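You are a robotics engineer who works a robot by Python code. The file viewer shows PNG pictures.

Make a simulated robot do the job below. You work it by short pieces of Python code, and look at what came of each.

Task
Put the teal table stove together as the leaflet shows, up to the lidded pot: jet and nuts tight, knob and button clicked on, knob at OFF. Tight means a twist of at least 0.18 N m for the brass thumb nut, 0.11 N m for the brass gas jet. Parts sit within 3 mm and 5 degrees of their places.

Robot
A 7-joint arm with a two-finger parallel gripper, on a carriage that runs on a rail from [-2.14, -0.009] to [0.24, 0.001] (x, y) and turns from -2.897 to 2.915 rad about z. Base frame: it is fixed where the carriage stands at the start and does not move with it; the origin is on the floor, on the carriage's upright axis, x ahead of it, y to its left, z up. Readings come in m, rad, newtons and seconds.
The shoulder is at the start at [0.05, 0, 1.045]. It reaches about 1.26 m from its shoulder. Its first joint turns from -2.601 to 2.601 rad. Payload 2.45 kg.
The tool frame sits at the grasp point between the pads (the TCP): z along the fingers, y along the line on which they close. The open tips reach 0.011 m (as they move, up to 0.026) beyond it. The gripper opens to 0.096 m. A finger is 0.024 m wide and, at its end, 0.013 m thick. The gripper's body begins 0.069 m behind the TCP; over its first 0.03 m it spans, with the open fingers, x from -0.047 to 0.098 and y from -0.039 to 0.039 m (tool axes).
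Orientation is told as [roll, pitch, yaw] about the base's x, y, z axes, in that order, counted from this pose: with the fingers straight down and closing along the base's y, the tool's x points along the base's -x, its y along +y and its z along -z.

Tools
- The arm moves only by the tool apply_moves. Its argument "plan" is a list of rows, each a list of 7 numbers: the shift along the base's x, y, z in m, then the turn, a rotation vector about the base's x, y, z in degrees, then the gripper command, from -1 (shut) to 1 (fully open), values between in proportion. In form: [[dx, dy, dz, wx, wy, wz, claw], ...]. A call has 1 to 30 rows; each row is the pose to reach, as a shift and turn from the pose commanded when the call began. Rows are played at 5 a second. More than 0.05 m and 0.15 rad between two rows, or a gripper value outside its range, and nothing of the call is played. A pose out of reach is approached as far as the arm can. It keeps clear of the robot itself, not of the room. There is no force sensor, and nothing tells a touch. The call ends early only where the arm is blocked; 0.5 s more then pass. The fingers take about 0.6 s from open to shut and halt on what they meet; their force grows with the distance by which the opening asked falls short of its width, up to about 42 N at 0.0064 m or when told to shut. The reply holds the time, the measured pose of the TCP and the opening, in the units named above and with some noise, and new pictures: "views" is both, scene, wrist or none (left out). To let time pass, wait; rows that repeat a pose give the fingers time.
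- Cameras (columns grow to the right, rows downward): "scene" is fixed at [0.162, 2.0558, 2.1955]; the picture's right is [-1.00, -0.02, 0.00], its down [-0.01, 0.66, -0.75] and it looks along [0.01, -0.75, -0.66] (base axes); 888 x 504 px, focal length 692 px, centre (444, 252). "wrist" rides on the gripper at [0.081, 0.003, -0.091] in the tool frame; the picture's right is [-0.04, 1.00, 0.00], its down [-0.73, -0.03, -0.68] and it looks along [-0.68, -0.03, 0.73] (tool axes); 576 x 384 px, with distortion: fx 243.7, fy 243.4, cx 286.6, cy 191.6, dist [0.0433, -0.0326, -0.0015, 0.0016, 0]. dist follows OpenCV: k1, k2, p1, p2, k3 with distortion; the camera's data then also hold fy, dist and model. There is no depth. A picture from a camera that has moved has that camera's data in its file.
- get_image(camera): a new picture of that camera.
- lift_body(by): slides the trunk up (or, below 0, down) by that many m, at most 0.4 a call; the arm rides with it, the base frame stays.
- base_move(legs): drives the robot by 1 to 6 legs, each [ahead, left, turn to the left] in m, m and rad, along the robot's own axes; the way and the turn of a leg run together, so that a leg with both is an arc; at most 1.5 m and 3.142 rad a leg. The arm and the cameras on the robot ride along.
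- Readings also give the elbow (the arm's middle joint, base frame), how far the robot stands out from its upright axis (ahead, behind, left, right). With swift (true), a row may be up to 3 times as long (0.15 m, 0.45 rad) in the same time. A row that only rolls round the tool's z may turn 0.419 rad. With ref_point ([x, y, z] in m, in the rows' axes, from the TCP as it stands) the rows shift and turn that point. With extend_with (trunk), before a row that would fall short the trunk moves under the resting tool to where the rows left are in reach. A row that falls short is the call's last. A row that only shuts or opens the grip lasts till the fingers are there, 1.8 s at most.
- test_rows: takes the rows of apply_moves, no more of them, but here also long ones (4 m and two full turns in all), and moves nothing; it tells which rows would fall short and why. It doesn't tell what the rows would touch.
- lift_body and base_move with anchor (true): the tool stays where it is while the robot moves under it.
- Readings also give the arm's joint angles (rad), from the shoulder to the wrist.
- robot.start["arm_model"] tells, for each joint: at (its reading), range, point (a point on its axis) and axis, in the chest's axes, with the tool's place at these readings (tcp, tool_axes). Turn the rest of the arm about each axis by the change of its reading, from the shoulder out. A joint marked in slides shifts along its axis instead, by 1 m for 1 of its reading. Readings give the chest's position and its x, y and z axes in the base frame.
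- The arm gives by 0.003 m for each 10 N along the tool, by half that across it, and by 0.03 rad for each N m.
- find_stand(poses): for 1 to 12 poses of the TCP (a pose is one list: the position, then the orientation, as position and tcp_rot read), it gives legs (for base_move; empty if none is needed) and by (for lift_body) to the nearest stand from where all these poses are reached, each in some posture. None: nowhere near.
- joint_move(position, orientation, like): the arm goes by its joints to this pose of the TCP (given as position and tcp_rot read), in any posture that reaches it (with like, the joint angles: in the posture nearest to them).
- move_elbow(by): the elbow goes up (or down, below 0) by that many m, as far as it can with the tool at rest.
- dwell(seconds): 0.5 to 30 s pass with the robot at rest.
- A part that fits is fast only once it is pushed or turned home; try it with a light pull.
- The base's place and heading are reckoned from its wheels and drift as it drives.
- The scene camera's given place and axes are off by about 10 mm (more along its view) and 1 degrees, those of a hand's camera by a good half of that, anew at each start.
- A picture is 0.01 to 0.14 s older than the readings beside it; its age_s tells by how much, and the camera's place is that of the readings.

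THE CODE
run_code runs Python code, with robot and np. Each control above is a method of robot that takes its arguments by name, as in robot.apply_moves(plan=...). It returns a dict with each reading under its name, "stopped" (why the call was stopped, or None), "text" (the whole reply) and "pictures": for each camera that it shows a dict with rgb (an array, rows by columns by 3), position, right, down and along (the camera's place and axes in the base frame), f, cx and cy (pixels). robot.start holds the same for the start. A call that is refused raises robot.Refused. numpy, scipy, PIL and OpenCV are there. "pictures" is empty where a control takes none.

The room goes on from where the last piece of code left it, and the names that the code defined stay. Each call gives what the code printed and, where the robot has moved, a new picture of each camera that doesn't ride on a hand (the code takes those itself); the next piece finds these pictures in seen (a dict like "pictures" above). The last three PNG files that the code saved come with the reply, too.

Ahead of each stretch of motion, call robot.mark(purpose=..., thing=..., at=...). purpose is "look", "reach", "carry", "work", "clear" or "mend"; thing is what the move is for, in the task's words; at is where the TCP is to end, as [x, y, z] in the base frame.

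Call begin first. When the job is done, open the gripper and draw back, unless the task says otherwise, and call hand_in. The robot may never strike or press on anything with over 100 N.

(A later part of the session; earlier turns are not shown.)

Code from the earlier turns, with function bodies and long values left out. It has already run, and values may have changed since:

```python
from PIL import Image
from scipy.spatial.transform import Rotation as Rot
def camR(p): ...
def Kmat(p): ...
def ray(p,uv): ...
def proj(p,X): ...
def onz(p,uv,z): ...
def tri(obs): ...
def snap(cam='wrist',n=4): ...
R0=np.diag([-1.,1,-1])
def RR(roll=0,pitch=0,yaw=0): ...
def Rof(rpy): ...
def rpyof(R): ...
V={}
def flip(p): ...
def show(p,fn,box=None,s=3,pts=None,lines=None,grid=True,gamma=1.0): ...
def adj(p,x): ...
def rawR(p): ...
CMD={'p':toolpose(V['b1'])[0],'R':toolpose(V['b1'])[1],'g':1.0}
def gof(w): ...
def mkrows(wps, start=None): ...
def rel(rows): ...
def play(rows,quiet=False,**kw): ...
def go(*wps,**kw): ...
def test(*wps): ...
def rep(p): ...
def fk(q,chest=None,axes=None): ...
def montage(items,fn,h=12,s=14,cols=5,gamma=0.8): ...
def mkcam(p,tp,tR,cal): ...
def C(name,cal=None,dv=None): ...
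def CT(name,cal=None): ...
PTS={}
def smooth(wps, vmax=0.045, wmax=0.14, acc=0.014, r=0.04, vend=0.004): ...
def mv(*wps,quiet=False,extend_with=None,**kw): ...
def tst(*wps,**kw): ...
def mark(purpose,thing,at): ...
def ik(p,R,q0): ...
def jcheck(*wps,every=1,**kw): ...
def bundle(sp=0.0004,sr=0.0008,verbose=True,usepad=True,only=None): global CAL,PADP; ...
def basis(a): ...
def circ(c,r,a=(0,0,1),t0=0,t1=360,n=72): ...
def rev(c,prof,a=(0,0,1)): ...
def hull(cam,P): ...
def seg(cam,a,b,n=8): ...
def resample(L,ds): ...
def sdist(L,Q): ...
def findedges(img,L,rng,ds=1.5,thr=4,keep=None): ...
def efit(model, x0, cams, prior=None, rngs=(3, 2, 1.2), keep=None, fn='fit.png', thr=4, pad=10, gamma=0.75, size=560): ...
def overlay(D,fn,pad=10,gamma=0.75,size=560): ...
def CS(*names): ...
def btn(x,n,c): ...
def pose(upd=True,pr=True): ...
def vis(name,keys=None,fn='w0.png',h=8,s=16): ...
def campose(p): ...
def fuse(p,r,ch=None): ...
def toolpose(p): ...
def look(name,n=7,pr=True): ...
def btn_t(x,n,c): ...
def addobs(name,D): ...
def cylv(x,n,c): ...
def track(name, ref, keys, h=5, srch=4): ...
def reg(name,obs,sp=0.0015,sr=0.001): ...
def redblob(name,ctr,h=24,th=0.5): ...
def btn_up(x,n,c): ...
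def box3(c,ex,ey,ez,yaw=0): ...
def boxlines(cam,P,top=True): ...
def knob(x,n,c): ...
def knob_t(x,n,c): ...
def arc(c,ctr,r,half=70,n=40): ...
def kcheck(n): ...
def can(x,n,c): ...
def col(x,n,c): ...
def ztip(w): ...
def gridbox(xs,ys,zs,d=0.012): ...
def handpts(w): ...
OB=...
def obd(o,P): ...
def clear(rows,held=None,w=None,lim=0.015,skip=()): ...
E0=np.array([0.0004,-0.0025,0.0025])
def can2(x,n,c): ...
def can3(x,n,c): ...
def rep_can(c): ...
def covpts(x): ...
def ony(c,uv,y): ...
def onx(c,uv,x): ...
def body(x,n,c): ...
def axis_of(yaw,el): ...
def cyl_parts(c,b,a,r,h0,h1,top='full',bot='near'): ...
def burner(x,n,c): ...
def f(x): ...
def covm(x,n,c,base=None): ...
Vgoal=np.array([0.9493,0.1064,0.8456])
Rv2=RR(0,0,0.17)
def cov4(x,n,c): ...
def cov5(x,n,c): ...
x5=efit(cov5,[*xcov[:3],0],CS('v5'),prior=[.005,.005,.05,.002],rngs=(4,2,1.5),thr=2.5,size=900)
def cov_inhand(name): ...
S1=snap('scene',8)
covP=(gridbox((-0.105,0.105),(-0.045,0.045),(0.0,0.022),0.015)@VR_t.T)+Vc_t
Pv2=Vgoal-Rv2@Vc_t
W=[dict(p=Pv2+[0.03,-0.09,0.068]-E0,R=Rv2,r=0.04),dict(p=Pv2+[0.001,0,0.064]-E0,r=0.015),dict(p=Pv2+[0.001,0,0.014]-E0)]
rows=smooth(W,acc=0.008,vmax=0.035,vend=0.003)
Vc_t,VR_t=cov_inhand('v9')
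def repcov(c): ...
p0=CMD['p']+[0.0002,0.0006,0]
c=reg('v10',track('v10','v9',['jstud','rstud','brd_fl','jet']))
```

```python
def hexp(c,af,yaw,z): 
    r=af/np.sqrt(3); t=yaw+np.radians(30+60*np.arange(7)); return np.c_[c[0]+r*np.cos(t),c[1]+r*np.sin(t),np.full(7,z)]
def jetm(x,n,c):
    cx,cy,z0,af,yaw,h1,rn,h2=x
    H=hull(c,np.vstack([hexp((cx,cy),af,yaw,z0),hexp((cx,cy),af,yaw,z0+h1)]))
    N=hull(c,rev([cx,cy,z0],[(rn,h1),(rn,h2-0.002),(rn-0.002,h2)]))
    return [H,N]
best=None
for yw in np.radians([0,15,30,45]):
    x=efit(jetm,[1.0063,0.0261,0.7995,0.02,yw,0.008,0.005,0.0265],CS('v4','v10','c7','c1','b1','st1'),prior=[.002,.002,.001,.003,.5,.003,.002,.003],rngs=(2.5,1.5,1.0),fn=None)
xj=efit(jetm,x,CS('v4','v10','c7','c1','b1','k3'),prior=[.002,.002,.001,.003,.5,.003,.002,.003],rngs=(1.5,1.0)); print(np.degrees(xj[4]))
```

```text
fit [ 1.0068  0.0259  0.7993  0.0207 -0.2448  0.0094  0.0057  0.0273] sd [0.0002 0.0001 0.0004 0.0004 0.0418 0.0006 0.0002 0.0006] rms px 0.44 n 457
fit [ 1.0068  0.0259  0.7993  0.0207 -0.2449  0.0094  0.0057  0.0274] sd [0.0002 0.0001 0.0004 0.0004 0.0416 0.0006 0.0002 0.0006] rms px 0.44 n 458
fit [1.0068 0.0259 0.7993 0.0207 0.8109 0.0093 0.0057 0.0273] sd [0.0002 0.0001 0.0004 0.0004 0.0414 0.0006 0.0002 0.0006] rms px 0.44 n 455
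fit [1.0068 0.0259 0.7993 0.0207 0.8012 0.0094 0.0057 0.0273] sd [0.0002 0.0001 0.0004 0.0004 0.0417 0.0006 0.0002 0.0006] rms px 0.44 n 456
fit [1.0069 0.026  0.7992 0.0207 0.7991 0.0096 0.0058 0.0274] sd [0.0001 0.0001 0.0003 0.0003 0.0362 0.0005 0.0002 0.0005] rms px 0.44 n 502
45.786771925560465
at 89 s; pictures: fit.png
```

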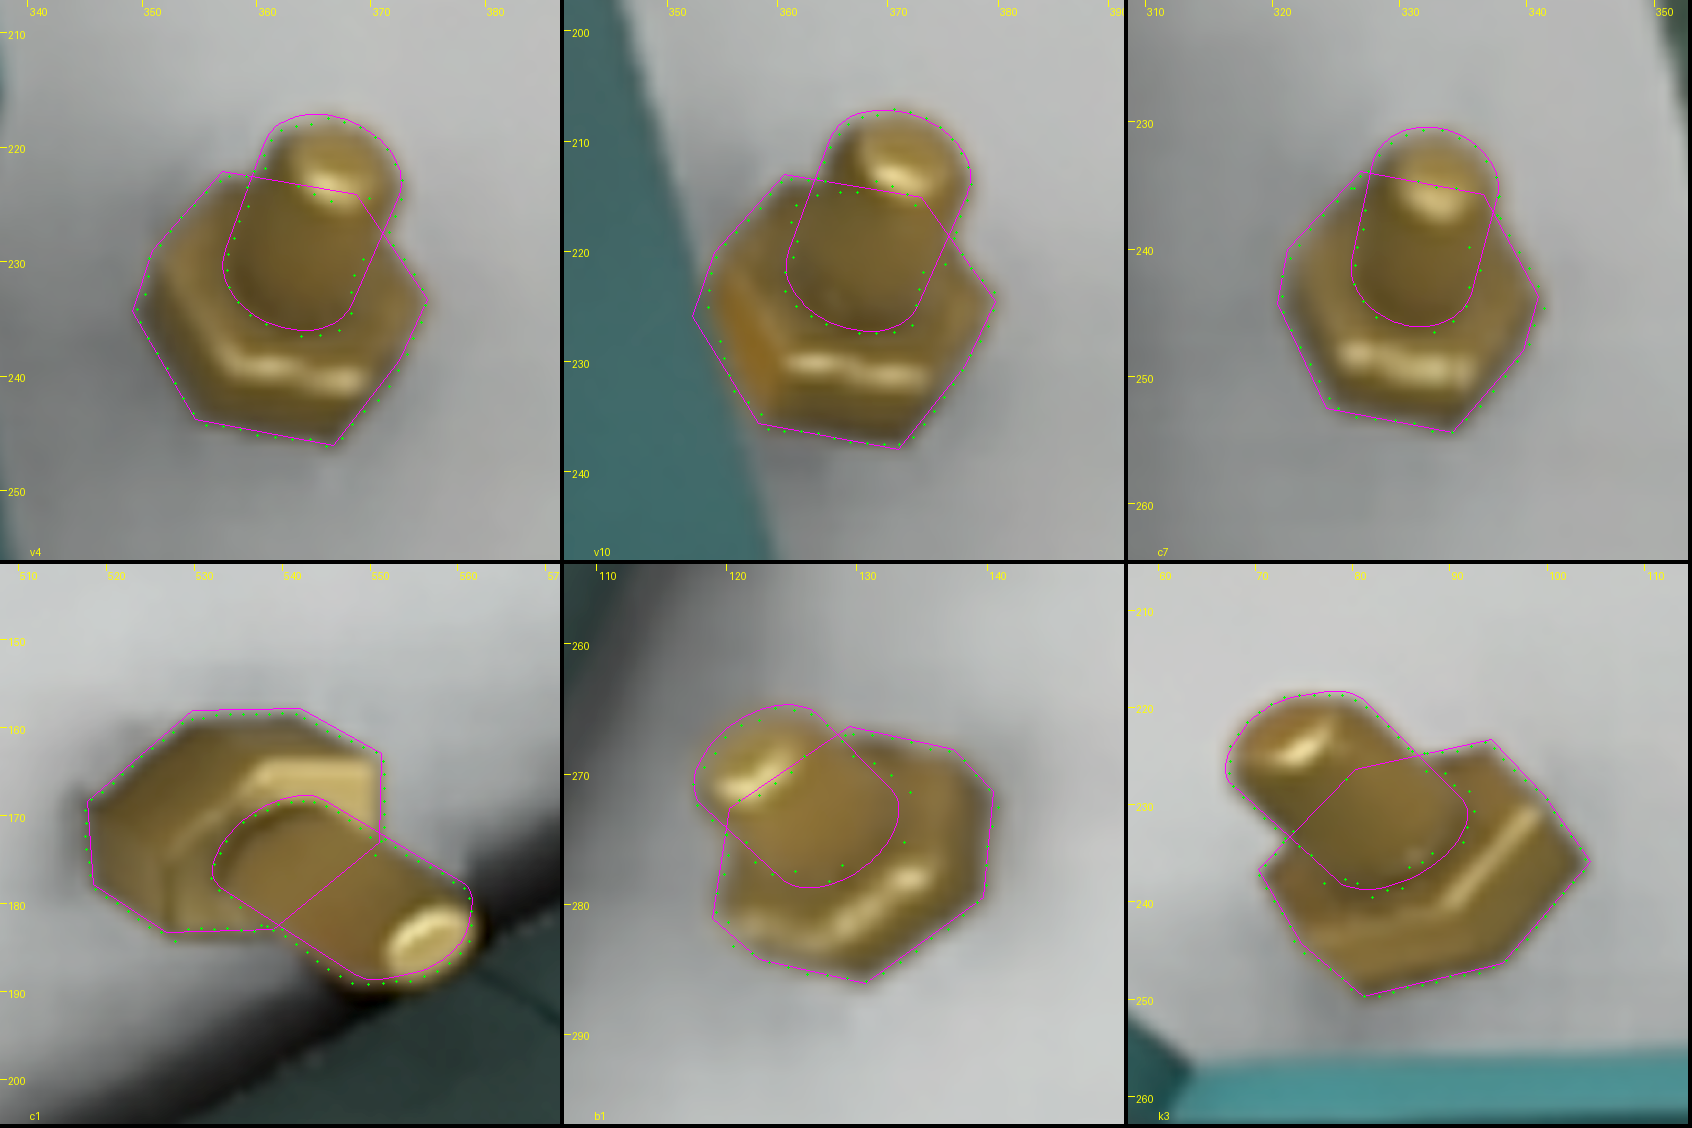

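```python
def disc(x,n,c):
    return [proj(c,circ(x[:3],x[3])),arc(c,[x[0],x[1],x[2]-x[4]],x[3],60),proj(c,circ([x[0],x[1],x[5]],x[6]))]
xd=efit(disc,[0.9283,0.2696,0.819,0.013,0.005,0.8279,0.0025],CS('st1','st2','v4','v10','bt5','c7'),prior=[.002,.002,.003,.003,.003,.001,.001],rngs=(2,1.2,1.0))
OB['cover']=('b',0.8445,1.054,0.0614,0.1514,0.8838); OB['covh']=('b',0.925,0.973,0.1,0.112,0.8975)
Jc=np.array([xj[0],xj[1],0.7993]); Rj=RR(0,0,75.8); Pj=Jc+[0,0,0.0018+0.026]
W=[dict(p=CMD['p']+[0,0,0.03],r=0.015),dict(p=Pj+[-0.005,0.01,0.10]-E0,R=RR(0,0,60),g=gof(0.033),r=0.03),dict(p=Pj+[0,0,0.05]-E0,R=Rj,r=0.02),dict(p=Pj+[0,0,0.012]-E0)]
c0=dict(CMD); CMD['g']=gof(0.024); rows=smooth(W); clear(rows,skip=['jet','stove']); jcheck(*W); CMD.update(c0)
```

```text
fit [0.9284 0.27   0.8172 0.012  0.0049 0.8275 0.0019] sd [0.0001 0.0002 0.0002 0.0001 0.0003 0.0003 0.0002] rms px 0.38 n 561
clearance mm (row of 14): {'can': (14.9, 0), 'cover': (6.2, 9), 'covh': (5.0, 0), 'table': (14.2, 13)}
14 rows; min [-0.15  1.39  0.13  0.13  0.   -1.51 -1.29] max [-0.03  1.51  0.16  0.16  0.   -1.39  0.15] end [-0.03  1.39  0.16  0.16  0.   -1.39 -1.29] OK max step [0.01 0.03 0.   0.   0.   0.03 0.15]
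at 89 s; pictures: fit.png
```

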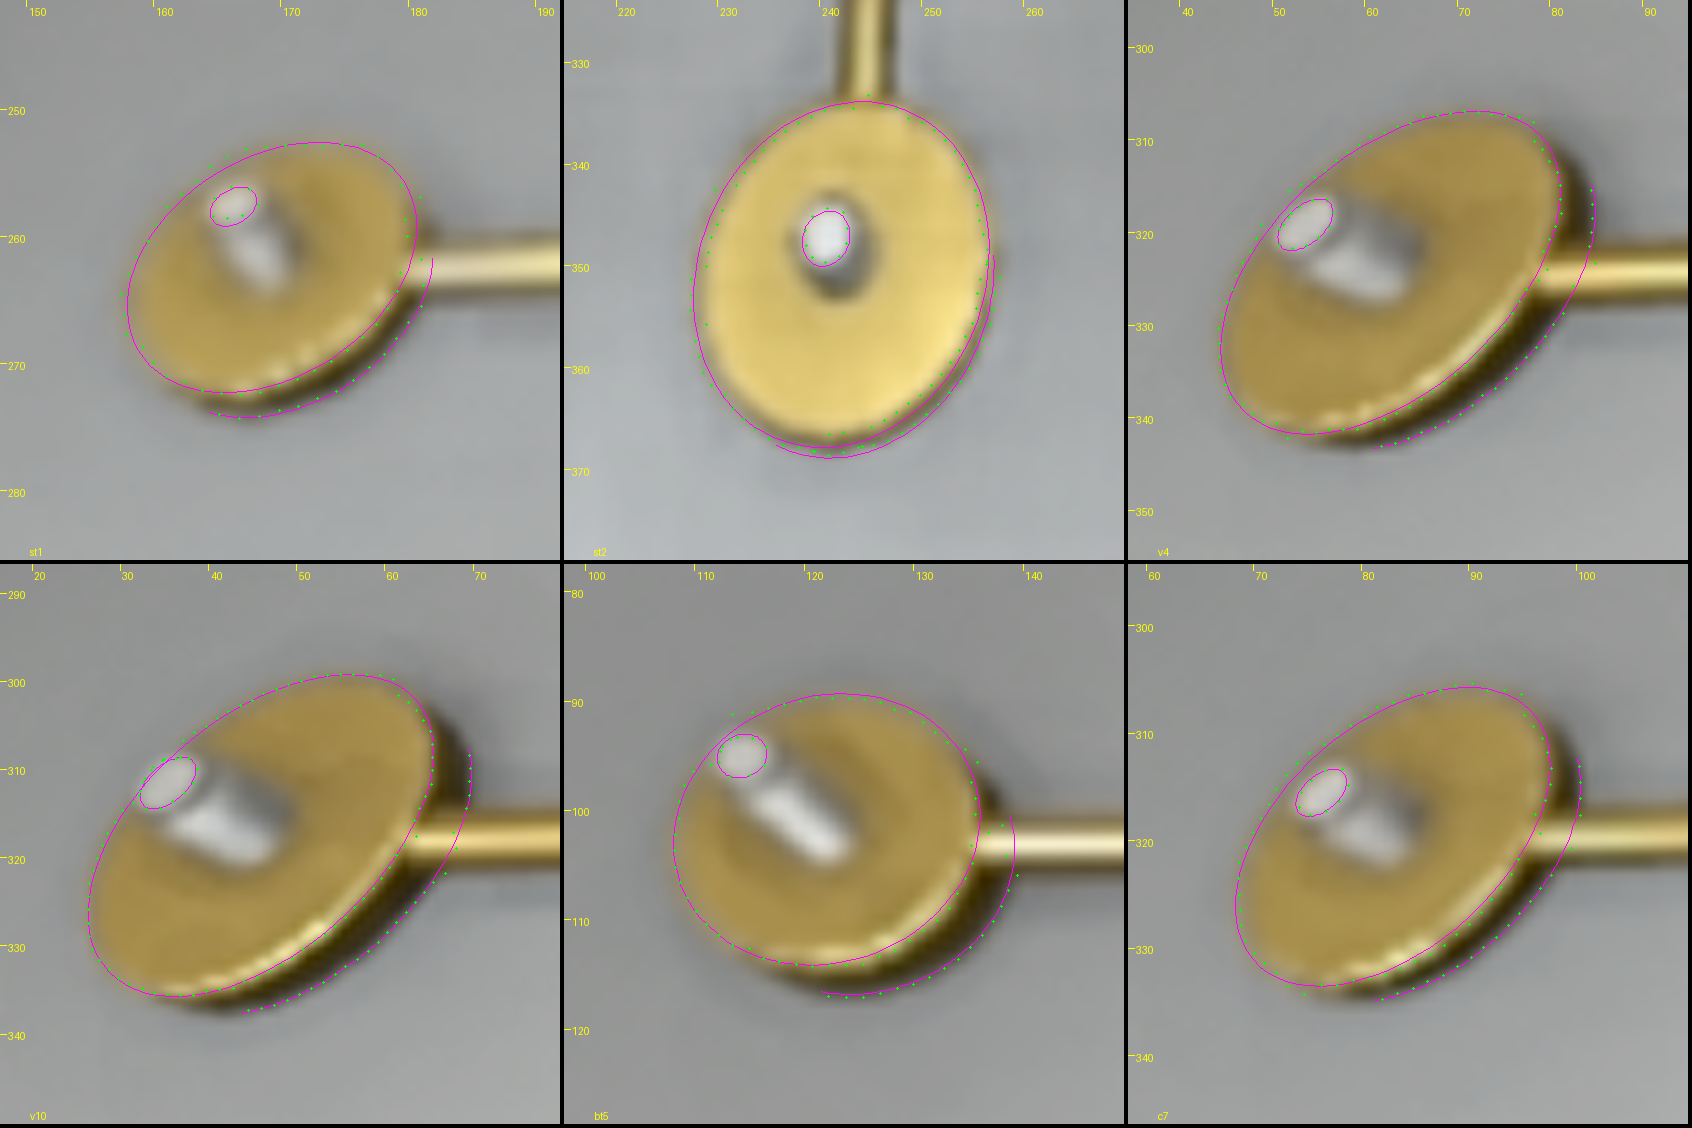

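```python
mark('clear','cover',CMD['p']+[0,0,0.03])
go(dict(g=gof(0.024)),quiet=True)
W=[dict(p=CMD['p']+[0,0,0.032],r=0.015),dict(p=Pj+[-0.005,-0.003,0.105]-E0,R=RR(0,0,60),g=gof(0.033),r=0.025),dict(p=Pj+[0,0,0.05]-E0,R=Rj,r=0.02),dict(p=Pj+[0,0,0.012]-E0)]
rows=smooth(W); clear(rows,skip=['jet','stove'])
mark('reach','brass gas jet',Pj); play(rows)
look('j1'); show(V['j1'],'w0.png')
xj1=efit(jetm,xj,CS('j1'),prior=[.003,.003,1e-5,.0003,.1,.001,.0003,.001],rngs=(4,2,1.2)); print((xj1[:2]-C('j1')['tp'][:2])*1e3,np.degrees(xj1[4]))
```

```text
clearance mm (row of 14): {'cover': (10.3, 0), 'covh': (5.0, 0), 'table': (14.2, 13)}
t 93.0 cmd [1.0065 0.0285 0.8366] [ 0.   0.  75.8] read [1.0062, 0.026, 0.8398] [ 0.17  0.23 75.86] w 0.0325 q [-0.03, 1.389, 0.155, 0.157, -0.002, -1.393, -1.292]
j1 pose [1.0055 0.0267 0.8385] [ 0.17  0.14 75.84] err mm [-0.9 -1.8  1.9] deg [-0.09  0.2   0.04] spread [1.6 0.8 1.2]
fit [1.0071 0.0261 0.7992 0.0207 0.8172 0.0101 0.0057 0.027 ] sd [0.0001 0.0003 0.     0.0002 0.0333 0.0006 0.0002 0.0007] rms px 0.5 n 148
[ 1.5157 -0.5228] 46.82415267393149
at 93 s; pictures: scene, w0.png, fit.png
```

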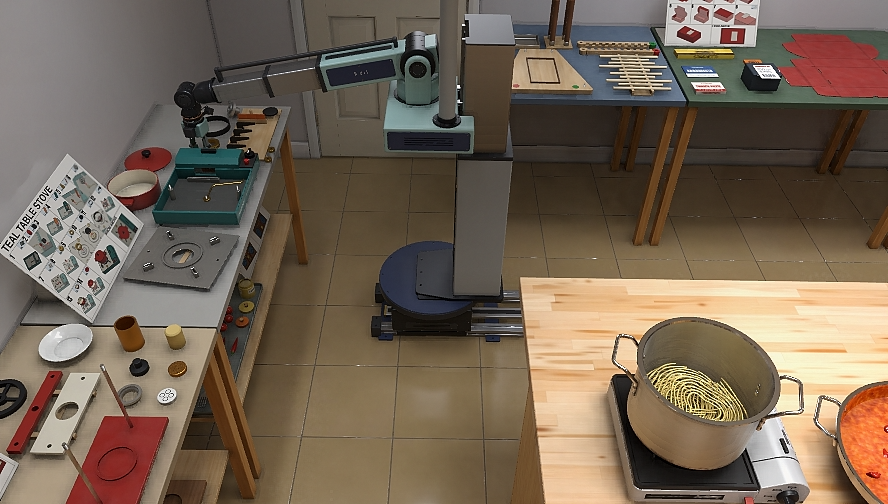

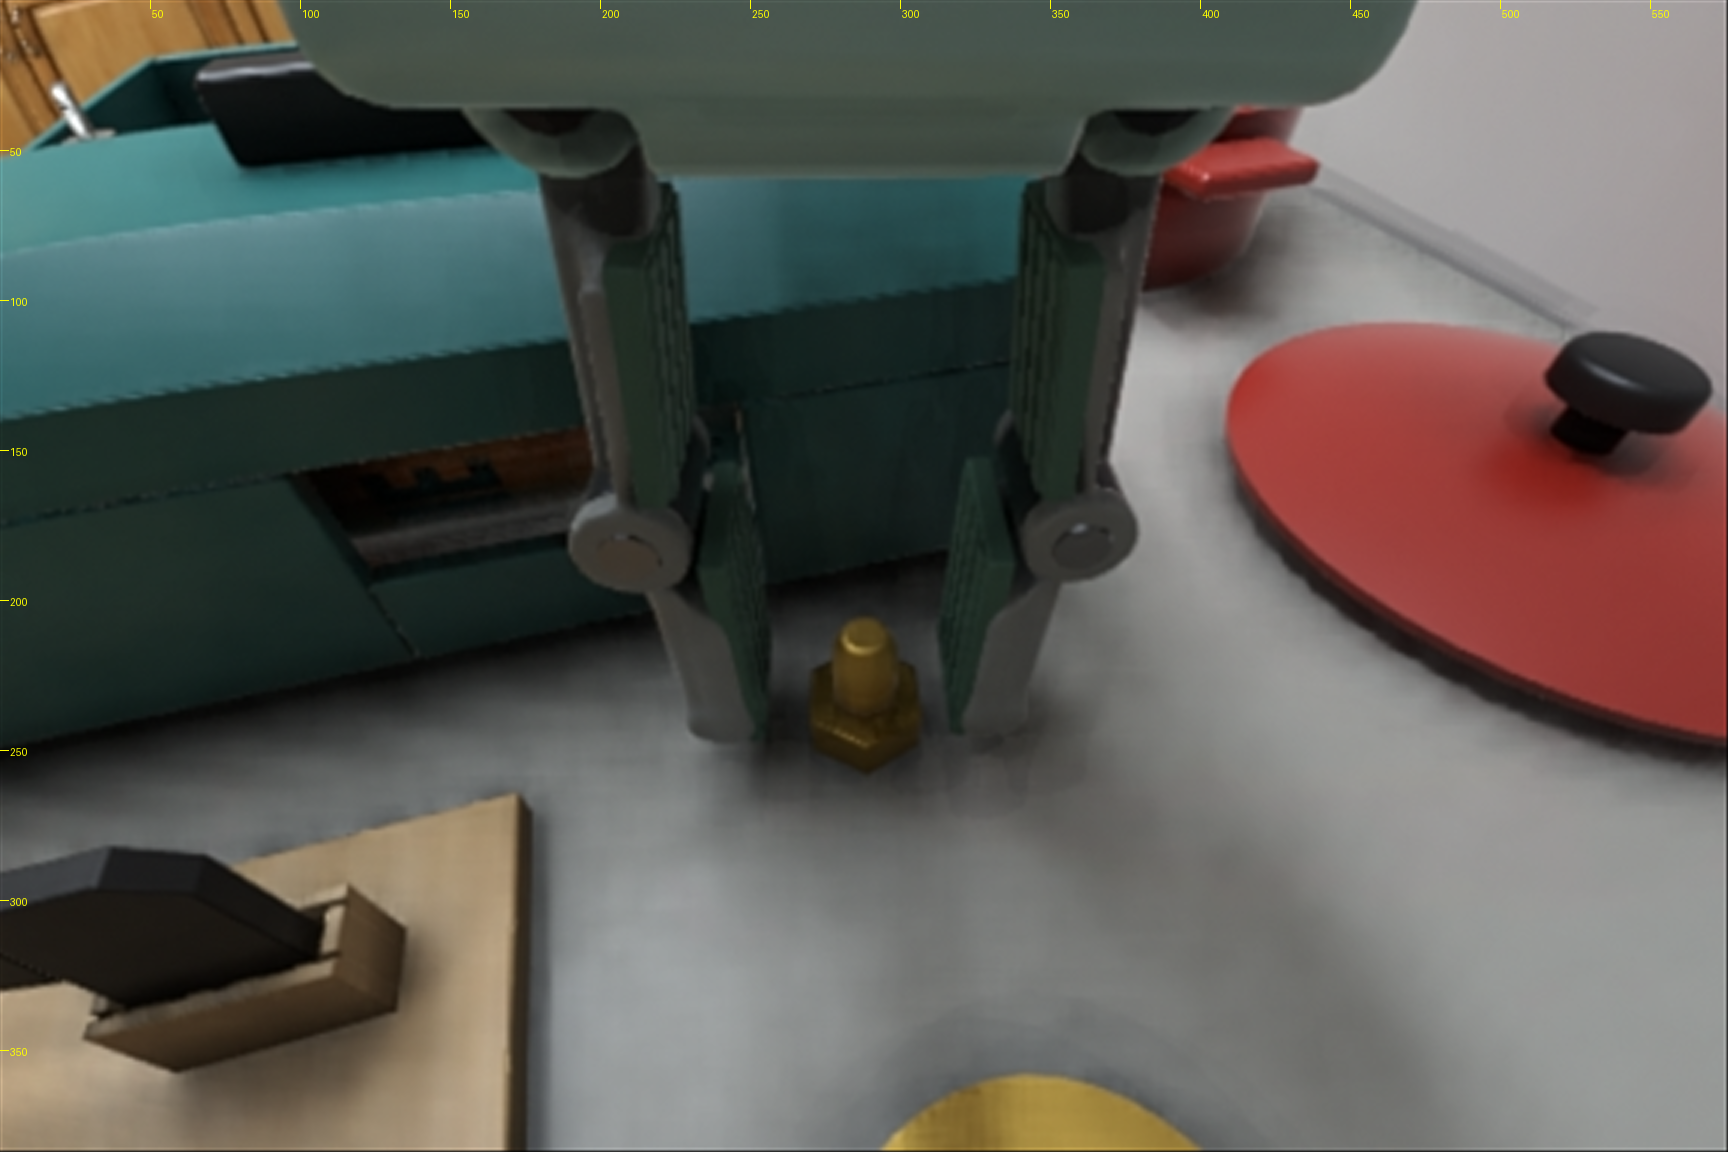

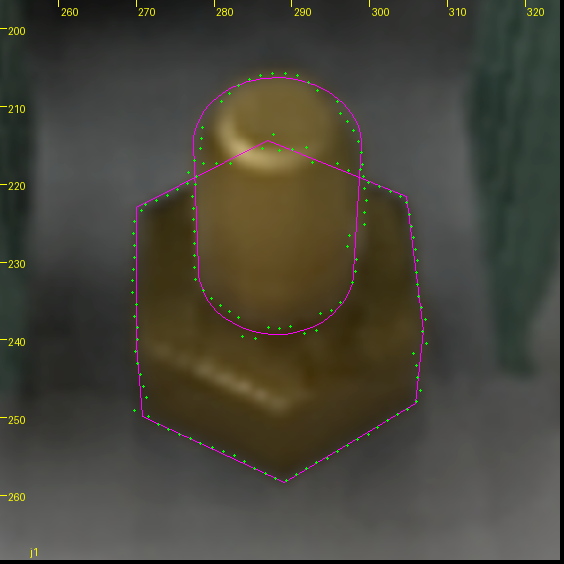

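```python
mv(dict(p=CMD['p']+[0.0013,-0.0005,-0.0115],R=RR(0,0,76.3),g=gof(0.028)),acc=0.005,vend=0.002,quiet=True)
go(dict(g=gof(0.013)))
look('j2'); 
c=reg('j2',dict(brd_fl=tuple(track('j2','j1',['brd_fl'])['brd_fl']))) if False else C('j2')
def jetm2(x,n,c):
    cx,cy,z0,af,yaw,h1,rn,h2=x; d=c['position'][:2]-np.array([cx,cy]); t=np.arctan2(d[1],d[0])
    Hx=hexp((cx,cy),af,yaw,z0); k=np.argmax((Hx[:6,:2]-[cx,cy])@d)
    Ls=[seg(c,Hx[k],Hx[k]+(Hx[(k+s)%6]-Hx[k])*0.7) for s in (1,-1)]
    N=hull(c,rev([cx,cy,z0],[(rn,h1),(rn,h2-0.004),(rn-0.0018,h2)]))
    return Ls+[N]
xj2=efit(jetm2,xj1,CS('j2'),prior=[.003,.003,1e-5,.0001,.05,.001,.0003,.001],rngs=(4,2,1.2),thr=3); Jt=c['tR'].T@(xj2[:3]-c['tp']); print(Jt)
```

```text
t 94.8 cmd [1.0078 0.028  0.8251] [ 0.   0.  76.3] read [1.0073, 0.0246, 0.8272] [ 0.29  0.23 76.32] w 0.0222 q [-0.03, 1.375, 0.157, 0.159, -0.002, -1.379, -1.3]
j2 pose [1.0071 0.0261 0.8267] [ 0.2   0.13 76.33] err mm [-0.6 -1.9  1.6] deg [-0.08  0.23  0.03] spread [1.8 0.7 0.9]
fit [1.0071 0.026  0.7992 0.0207 0.7313 0.0116 0.006  0.0276] sd [0.0002 0.0003 0.     0.0001 0.0858 0.0007 0.0002 0.0006] rms px 0.59 n 90
[ 0.0001 -0.0001  0.0276]
at 95 s; pictures: scene, fit.png
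```

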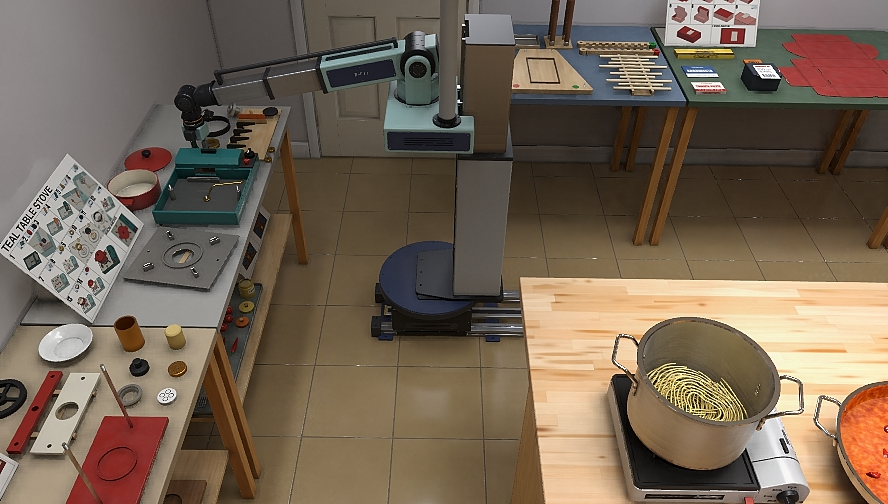

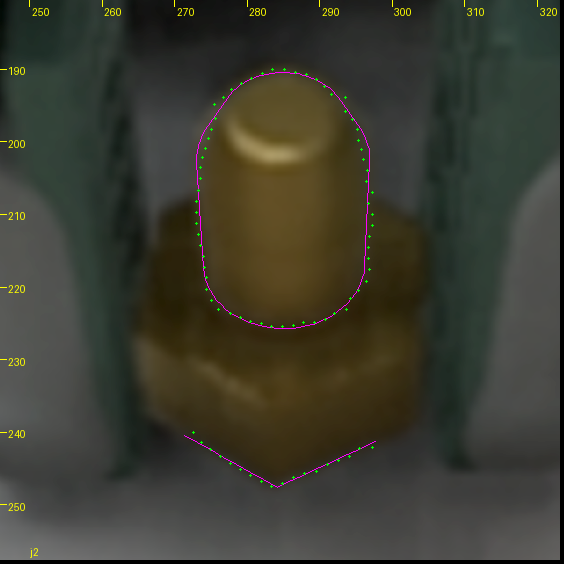

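```python
JS=np.array([0.9284,0.2699,0.8277]); OB.pop('jet')
jetP=rev(Jt,[(0.012,0),(0.012,-0.01)])[::6]
hov=JS+[-0.018,-0.0015,0.006+Jt[2]]
W=[dict(p=CMD['p']+[0,-0.002,0.06],r=0.01),dict(p=CMD['p']+[-0.003,0.0,0.122],R=RR(0,0,85),r=0.035),dict(p=hov+[0.01,-0.07,0.085]-E0,R=RR(0,0,160),r=0.05),dict(p=hov-E0,R=RR(0,0,185))]
rows=smooth(W,acc=0.01); clear(rows,held=jetP,w=0.022,skip=['stove']); jcheck(*W)
mark('carry','brass gas jet',JS+[0,0,Jt[2]]); play(rows)
look('j3'); show(V['j3'],'w0.png'); o=vis('j3',fn='w1.png')
```

```text
clearance mm (row of 19): {'table': (9.5, 0), 'cover': (13.1, 0), 'held:table': (7.8, 0)}
18 rows; min [-0.38  1.4   0.12  0.12  0.   -1.53 -2.84] max [-0.03  1.53  0.16  0.16  0.   -1.4  -1.3 ] end [-0.38  1.41  0.13  0.13  0.   -1.41 -2.84] OK max step [0.03 0.05 0.   0.   0.   0.05 0.11]
t 99.0 cmd [0.91   0.2709 0.8588] [   0.    0. -175.] read [0.911, 0.2663, 0.8637] [   0.11   -0.11 -175.27] w 0.0222 q [-0.38, 1.41, 0.131, 0.131, -0.002, -1.412, -2.843]
j3 pose [0.9096 0.2679 0.8629] [   0.14   -0.08 -175.22] err mm [-0.4 -3.   4.2] deg [-0.15  0.07 -0.22] spread [1.5 1.1 0.7]
at 99 s; pictures: scene, w0.png, w1.png
```

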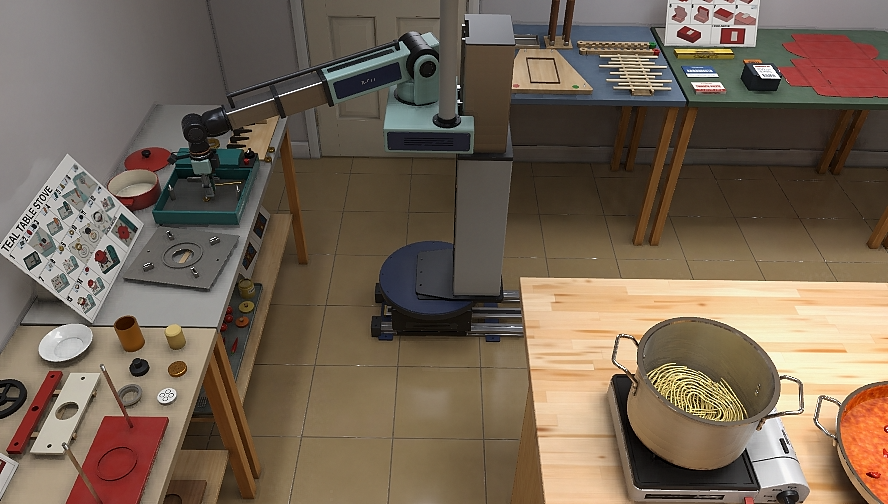

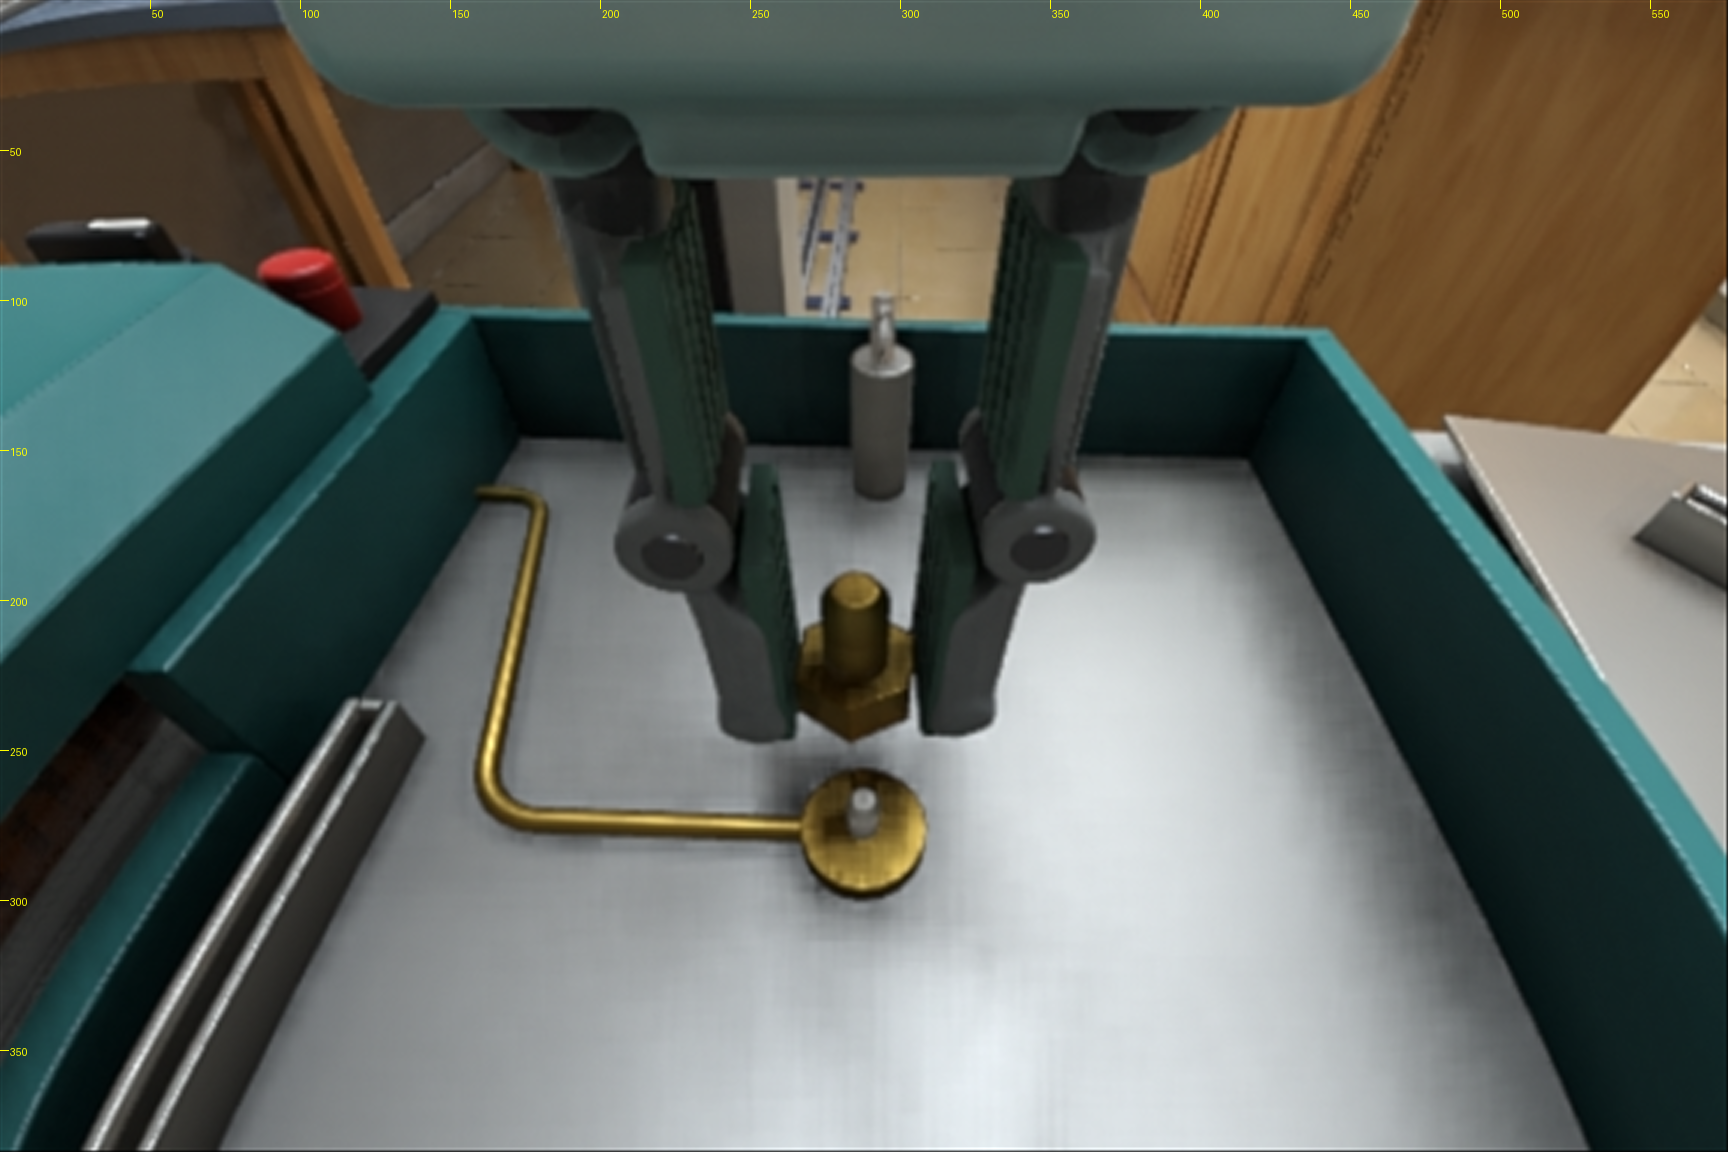

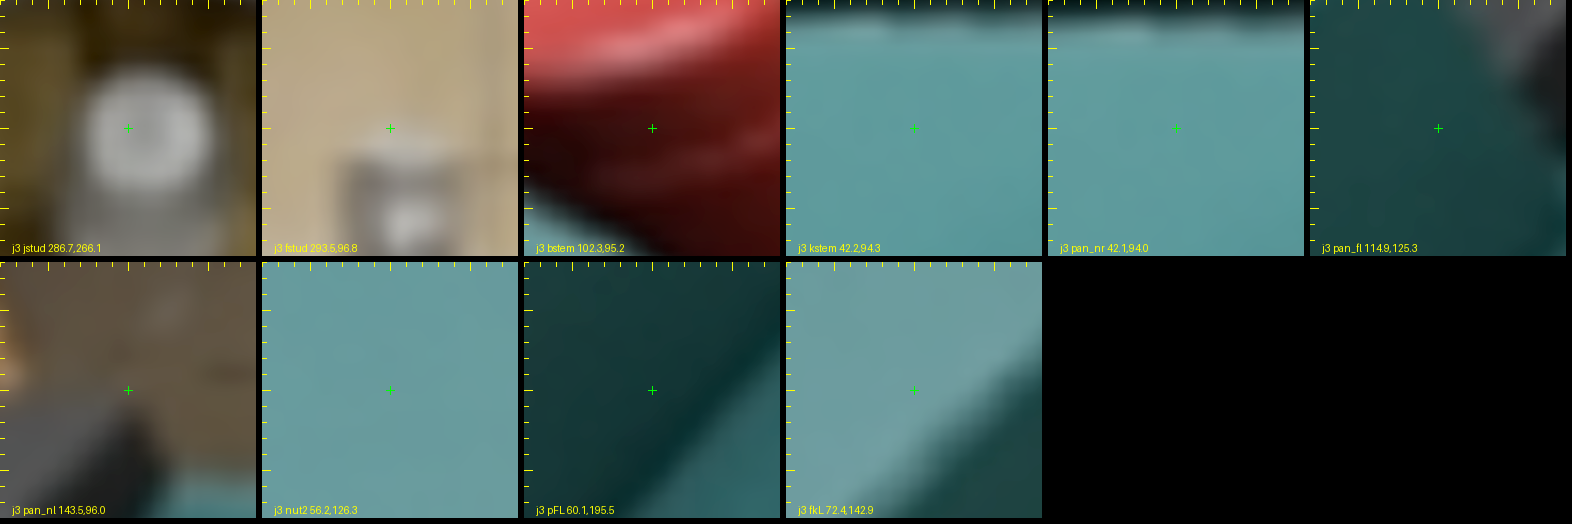

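```python
c=C('j2'); its=[('j2',proj(c,PTS[k])[0],k) for k in ['brd_fl','lidk','nRn','fstud']]
c=C('j1'); its+=[('j1',proj(c,PTS[k])[0],k) for k in ['brd_fl','lidk','nRn','fstud']]
its+=[('j3',(442.5,109.5),'bodyNL'),('j1',(50.5,19.5),'bodyNL'),('j3',(43,224),'nLn_in'),('j3',(54,224),'nLn'),('c7',(196,305.7),'nLn'),('v4',(207,308.7),'nLn'),('st2',(254,215.5),'nLn')]
montage(its,'w0.png',h=10,s=14,cols=6,gamma=0.6)
c=C('j2'); xj3=efit(jetm,[xj2[0],xj2[1],0.7992,0.0207,0.70,0.0098,0.0058,0.0274],{'j3':dict(c,rgb=V['j3']['rgb'])},prior=[.003,.003,1e-5,.0003,.1,.0005,.0003,.0005],rngs=(2.5,1.5,1.2),thr=4); print(c['tR'].T@(xj3[:3]-c['tp']),np.degrees(xj3[4]))
```

```text
fit [1.007  0.0258 0.7992 0.0204 0.6959 0.0099 0.0058 0.0275] sd [0.0001 0.0002 0.     0.0003 0.0309 0.0004 0.0001 0.0005] rms px 0.44 n 161
[ 0.0002 -0.0001  0.0275] 39.874205870802314
at 99 s; pictures: w0.png, fit.png
```

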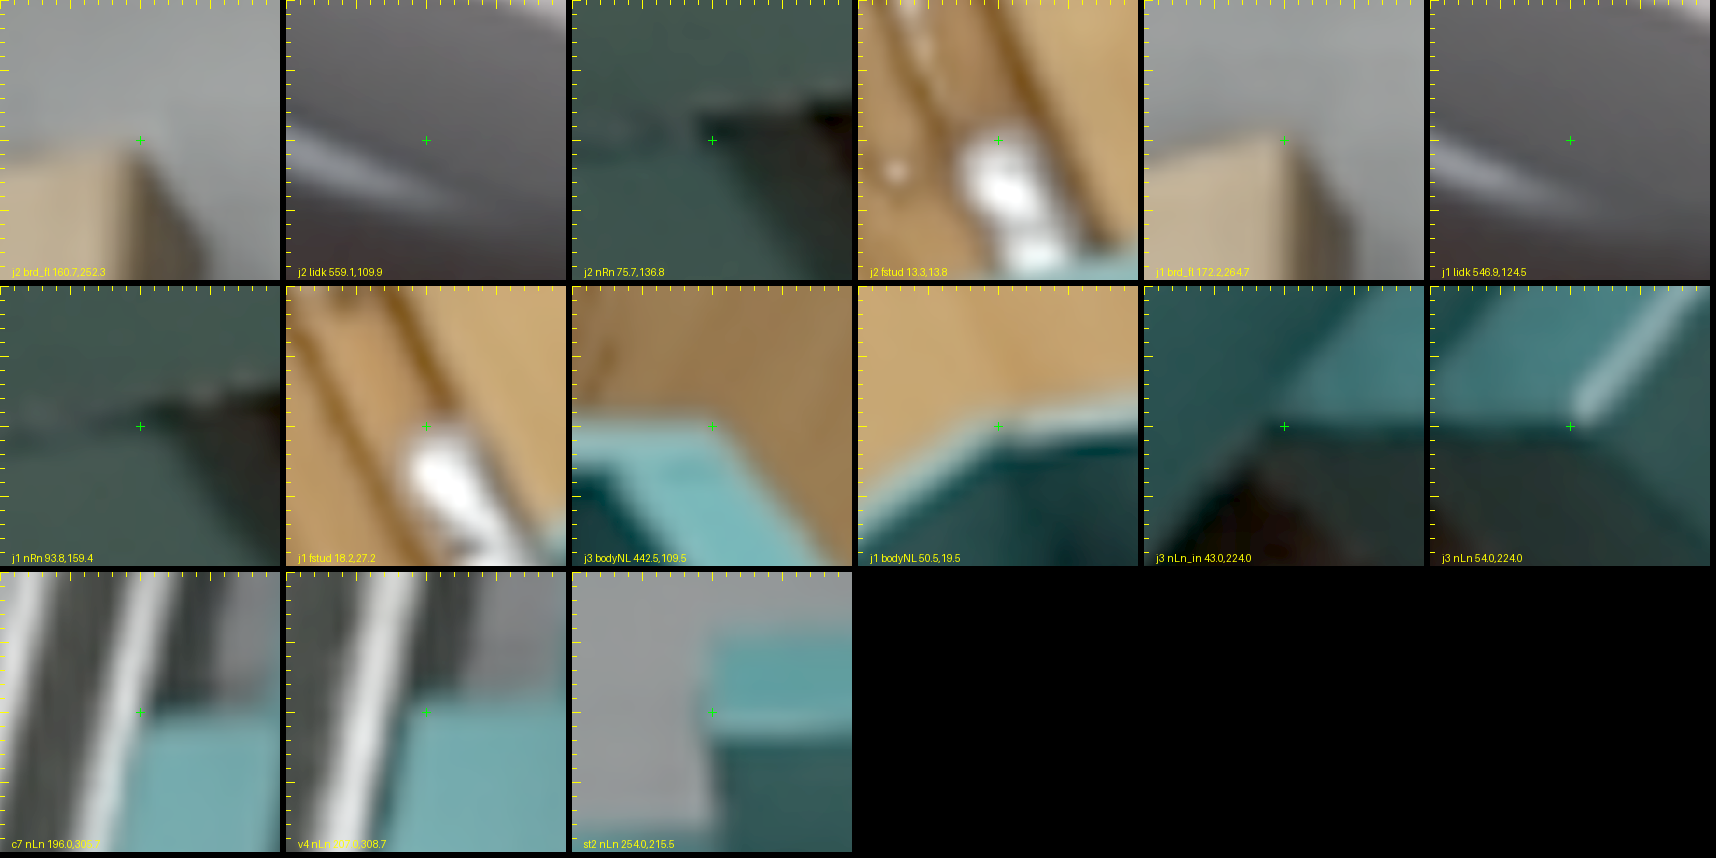

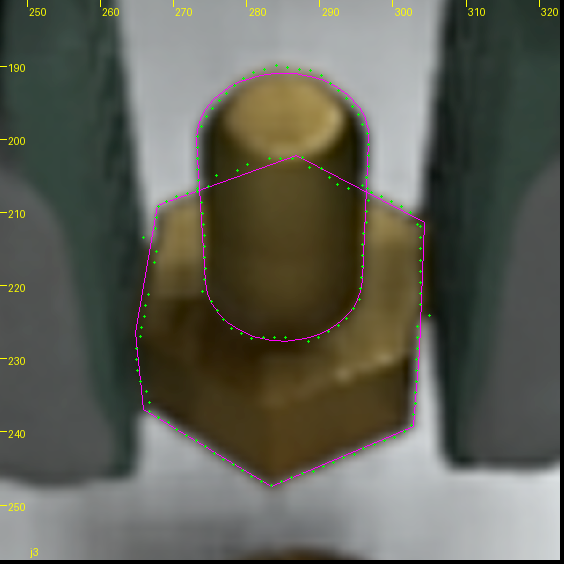

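```python
addobs('j3',dict(jstud=(288.0,266.4),fstud=(294.2,97.8),pan_nl=(143.8,96.7),bodyNL=(442.7,108.9),nLn=(55.0,224.4)))
addobs('j2',dict(brd_fl=(160.0,252.5),nRn=(74.2,135.6),fstud=(12.3,13.6))); addobs('j1',dict(brd_fl=(172.0,263.9),nRn=(94.7,158.0),fstud=(18.4,27.0),bodyNL=(49.6,18.9)))
addobs('c7',dict(nLn=(196.3,305.9))); addobs('st2',dict(nLn=(253.8,217.1)))
addobs('v4',dict(jstud=(53.6,319.2),rstud=(95.5,171.5),jet=(366.5,221.7),brd_fl=(382.4,296.2),nRn=(357.8,301.9),nRf=(337.6,214.6),nLn=(205.8,307.7)))
bundle(sp=0.0008,only=['jstud','fstud','pan_nl','bodyNL','nLn','brd_fl','nRn'])
c=C('j2'); xj3=efit(jetm,[xj2[0],xj2[1],0.7992,0.0207,0.70,0.0098,0.0058,0.0274],{'j3':dict(c,rgb=V['j3']['rgb'])},prior=[.003,.003,1e-5,.0003,.1,.0005,.0003,.0005],rngs=(2.5,1.5,1.2),thr=4,fn=None); Jt=c['tR'].T@(xj3[:3]-c['tp']); print(Jt)
c=C('j3'); Jw=c['tp']+c['tR']@Jt; d=PTS['jstud']-Jw; print('offset',d*1e3)
```

```text
cal deg [ 0.4988 -0.8359 -0.0622] +- [0.0352 0.0433 0.0544] mm [-0.4836 -0.8558  2.9074] +- [0.3056 0.1217 0.5228] pad [0.0236 0.0229 0.0431 0.0486 0.0499 0.0106 0.0153 0.0167 0.0258] cost 197.80352582597163 298
b1 [ 0.035  0.009 -0.018] [-0.84  1.33 -0.17]
bt1 [ 0.01  -0.003 -0.023] [ 0.13 -0.61  0.07]
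bt10 [-0.035  0.051 -0.051] [-0.35 -0.41  0.25]
bt2 [ 0.002 -0.003  0.012] [ 0.36 -0.56  0.23]
bt5 [ 0.02  -0.041  0.042] [ 0.99  0.89 -0.36]
c1 [ 0.006 -0.005  0.015] [-0.92 -0.17  0.65]
c4 [ 0.01  -0.005 -0.011] [ 0.37  0.08 -0.47]
c7 [0.01  0.003 0.031] [ 0.07  0.61 -0.31]
j1 [ 0.013 -0.008  0.012] [-0.06 -0.4  -0.04]
j2 [-0.003  0.002 -0.029] [ 0.17  0.49 -0.63]
j3 [-0.011  0.002 -0.022] [-0.11 -0.4   0.18]
k2 [-0.002 -0.     0.006] [-1.14 -0.27  0.14]
k3 [-0.034 -0.006  0.017] [ 0.73 -0.82 -0.19]
leaf [0.002 0.001 0.   ] [-0.    0.08 -0.19]
st1 [-0.023  0.003 -0.007] [ 0.72 -0.07  0.33]
st2 [ 0.019 -0.004  0.048] [0.16 0.9  0.67]
start [ 0.034 -0.004 -0.104] [ 0.44  0.77 -0.1 ]
v1 [-0.011 -0.002  0.019] [-0.01 -0.16 -0.03]
v4 [ 0.01   0.007 -0.009] [-0.47 -0.23 -0.01]
jstud [0.9283 0.2699 0.8279] [0.3 0.4 0.6] {'st1': (-0.1, 0.2), 'st2': (0.2, 0.0), 'bt5': (-0.3, -0.2), 'bt10': (0.0, 0.1), 'c7': (0.1, -0.0), 'c4': (0.1, 0.1), 'j3': (-0.2, 0.1), 'v4': (-0.2, -0.2)}
fstud [0.82   0.2693 0.8709] [0.4 0.4 0.5] {'st1': (0.1, -0.1), 'st2': (0.3, 0.1), 'bt5': (0.1, 0.2), 'bt10': (0.1, -0.1), 'j3': (-0.0, -0.5), 'j2': (0.3, -0.1), 'j1': (0.3, 0.2)}
brd_fl [0.9435 0.0249 0.8063] [0.3 0.3 0.5] {'st1': (0.1, 0.1), 'b1': (0.1, -0.1), 'bt5': (-0.0, -0.3), 'bt10': (-0.3, -0.1), 'k3': (0.2, -0.4), 'c7': (0.1, 0.3), 'c4': (-0.1, 0.1), 'j2': (-0.1, -0.1), 'j1': (0.4, -0.1), 'v4': (0.1, 0.1)}
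pan_nl [0.7996 0.1464 0.858 ] [0.4 0.3 0.6] {'k3': (-0.2, -0.3), 'bt10': (-0.1, -0.1), 'st2': (0.3, 0.3), 'j3': (0.2, -0.1)}
nRn [0.9236 0.0607 0.8536] [0.3 0.3 0.5] {'st1': (-0.4, -0.1), 'k3': (-0.0, -0.0), 'c7': (0.0, -0.2), 'j2': (0.0, 0.1), 'j1': (-0.3, 0.2), 'v4': (-0.2, -0.2)}
bodyNL [0.7989 0.3894 0.8538] [0.9 0.9 0.7] {'j3': (0.0, 0.3), 'j1': (-0.2, -0.3)}
nLn [0.9237 0.1569 0.8528] [0.3 0.3 0.6] {'j3': (0.0, 0.0), 'c7': (-0.4, 0.3), 'st2': (-0.8, -0.3), 'v4': (0.2, 0.1)}
[[-0.1, 0.1], [-0.0, 0.1], [-0.0, 0.2], [0.3, -0.6], [-0.4, 0.3], [-0.2, 1.3], [0.1, 0.3], [0.5, -0.5]]
[[-0.3, -0.1], [-0.2, -0.5], [0.7, -0.2], [-0.1, 0.7], [-0.3, -0.0], [-0.3, -0.3], [0.9, -0.7], [-0.2, 0.5]]
fit [1.0071 0.0258 0.7992 0.0203 0.696  0.0099 0.0058 0.0275] sd [0.0001 0.0002 0.     0.0003 0.0308 0.0005 0.0001 0.0004] rms px 0.46 n 162
[ 0.0007 -0.0001  0.0269]
offset [18.1692  2.3368 -8.3377]
at 99 s; pictures: none, as the robot has not moved
```

```python
import inspect
print(CMD)
print(OB)
print({k:np.round(v,4).tolist() for k,v in PTS.items()})
print(Jt)
show(V['j3'],'a.png',None,2)
```

```text
{'p': array([0.91  , 0.2709, 0.8588]), 'R': array([[ 0.9962,  0.0872,  0.    ],
       [ 0.0872, -0.9962,  0.    ],
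       [ 0.    ,  0.    , -1.    ]]), 'g': -0.7291666666666667}
{'table': ('b', 0.766, 1.33, -0.357, 0.82, 0.7995), 'stove': ('b', 0.799, 1.058, 0.06, 0.385, 0.8545), 'panel': ('b', 0.799, 0.844, 0.06, 0.146, 0.8583), 'knob': ('c', 0.8206, 0.0838, 0.017, 0.885), 'button': ('c', 0.8205, 0.1298, 0.008, 0.876), 'fstud': ('c', 0.82, 0.2688, 0.004, 0.871), 'rstud': ('c', 1.037, 0.27, 0.004, 0.871), 'lid': ('c', 1.195, 0.041, 0.075, 0.82), 'lidk': ('c', 1.195, 0.041, 0.013, 0.84), 'pot': ('c', 1.19, 0.235, 0.075, 0.875), 'burner': ('c', 0.975, -0.295, 0.032, 0.852), 'wring': ('c', 1.03, -0.175, 0.058, 0.82), 'bring': ('c', 0.997, -0.065, 0.027, 0.814), 'board': ('b', 0.795, 0.945, -0.326, 0.025, 0.8062), 'shield': ('b', 0.833, 0.936, -0.221, -0.212, 0.846), 'cap': ('c', 0.835, -0.285, 0.03, 0.826), 'peg': ('c', 0.904, -0.284, 0.005, 0.824), 'plate': ('b', 0.79, 1.08, 0.41, 0.67, 0.825), 'wall': ('b', 1.325, 2, -2, 2, 3), 'leaflet': ('b', 1.1, 1.26, 0.385, 0.81, 1.07), 'nut1': ('c', 0.7788, -0.0356, 0.016, 0.8132), 'nut2': ('c', 0.7778, 0.0266, 0.016, 0.8132), 'sup1': ('b', 0.855, 0.93, -0.004, 0.003, 0.849), 'sup2': ('b', 0.855, 0.93, -0.054000000000000006, -0.047, 0.849), 'sup3': ('b', 0.855, 0.93, -0.10400000000000001, -0.097, 0.849), 'sup4': ('b', 0.855, 0.93, -0.15400000000000003, -0.14700000000000002, 0.849), 'can': ('b', 0.86, 1.037, 0.074, 0.139, 0.879), 'cover': ('b', 0.8445, 1.054, 0.0614, 0.1514, 0.8838), 'covh': ('b', 0.925, 0.973, 0.1, 0.112, 0.8975)}
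{'jstud': [0.9283, 0.2699, 0.8279], 'fstud': [0.82, 0.2693, 0.8709], 'bstem': [0.8206, 0.1299, 0.8681], 'kstem': [0.8208, 0.0839, 0.8683], 'pan_fr': [0.8435, 0.0606, 0.8584], 'pan_nr': [0.7998, 0.0605, 0.8583], 'rstud': [1.0371, 0.2707, 0.8695], 'jet': [1.0063, 0.0263, 0.8258], 'brd_fl': [0.9435, 0.0249, 0.8063], 'brd_fr': [0.9451, -0.3251, 0.8065], 'nut1': [0.7792, -0.0354, 0.8131], 'peg': [0.9042, -0.2841, 0.824], 'bodyc': [1.0584, 0.061, 0.8537], 'lidk': [1.1959, 0.0413, 0.8386], 'white': [0.8086, -0.101, 0.8311], 'brd_nr': [0.7957, -0.3256, 0.8065], 'leaf_tr': [1.2429, 0.3915, 1.0651], 'sup4': [0.8554, -0.1505, 0.849], 'sup3': [0.8556, -0.1001, 0.849], 'sup2': [0.8554, -0.0502, 0.8491], 'sh_n': [0.8343, -0.2169, 0.8462], 'sup1': [0.8552, -0.0002, 0.8491], 'pan_fl': [0.8437, 0.1463, 0.8577], 'pan_nl': [0.7996, 0.1464, 0.858], 'nut2': [0.778, 0.0267, 0.8131], 'stopL': [1.0387, 0.1276, 0.8383], 'stopR': [1.0385, 0.0871, 0.8381], 'pFR': [0.9038, 0.0688, 0.8504], 'pRR': [1.0123, 0.0691, 0.8495], 'pFL': [0.9034, 0.1443, 0.8505], 'pRL': [1.0109, 0.1446, 0.8507], 'nRn': [0.9236, 0.0607, 0.8536], 'nRf': [0.9941, 0.0609, 0.853], 'fkL': [0.858, 0.1222, 0.8523], 'bodyL': [1.057, 0.3905, 0.8536], 'cov_tnl': [1.0, -0.2723, 0.8374], 'cov_tnr': [1.001, -0.3273, 0.8366], 'cov_snl': [1.0, -0.255, 0.8221], 'cov_snr': [1.0008, -0.3444, 0.8227], 'cov_bnl': [0.9996, -0.2554, 0.8094], 'cov_bnr': [1.0009, -0.3449, 0.8079], 'cov_tfl': [1.211, -0.2724, 0.8366], 'cov_tfr': [1.2109, -0.3271, 0.8367], 'cov_sfl': [1.2104, -0.2549, 0.8215], 'bodyNL': [0.7989, 0.3894, 0.8538], 'nLn': [0.9237, 0.1569, 0.8528]}
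[ 0.0007 -0.0001  0.0269]
at 99 s; pictures: a.png
```

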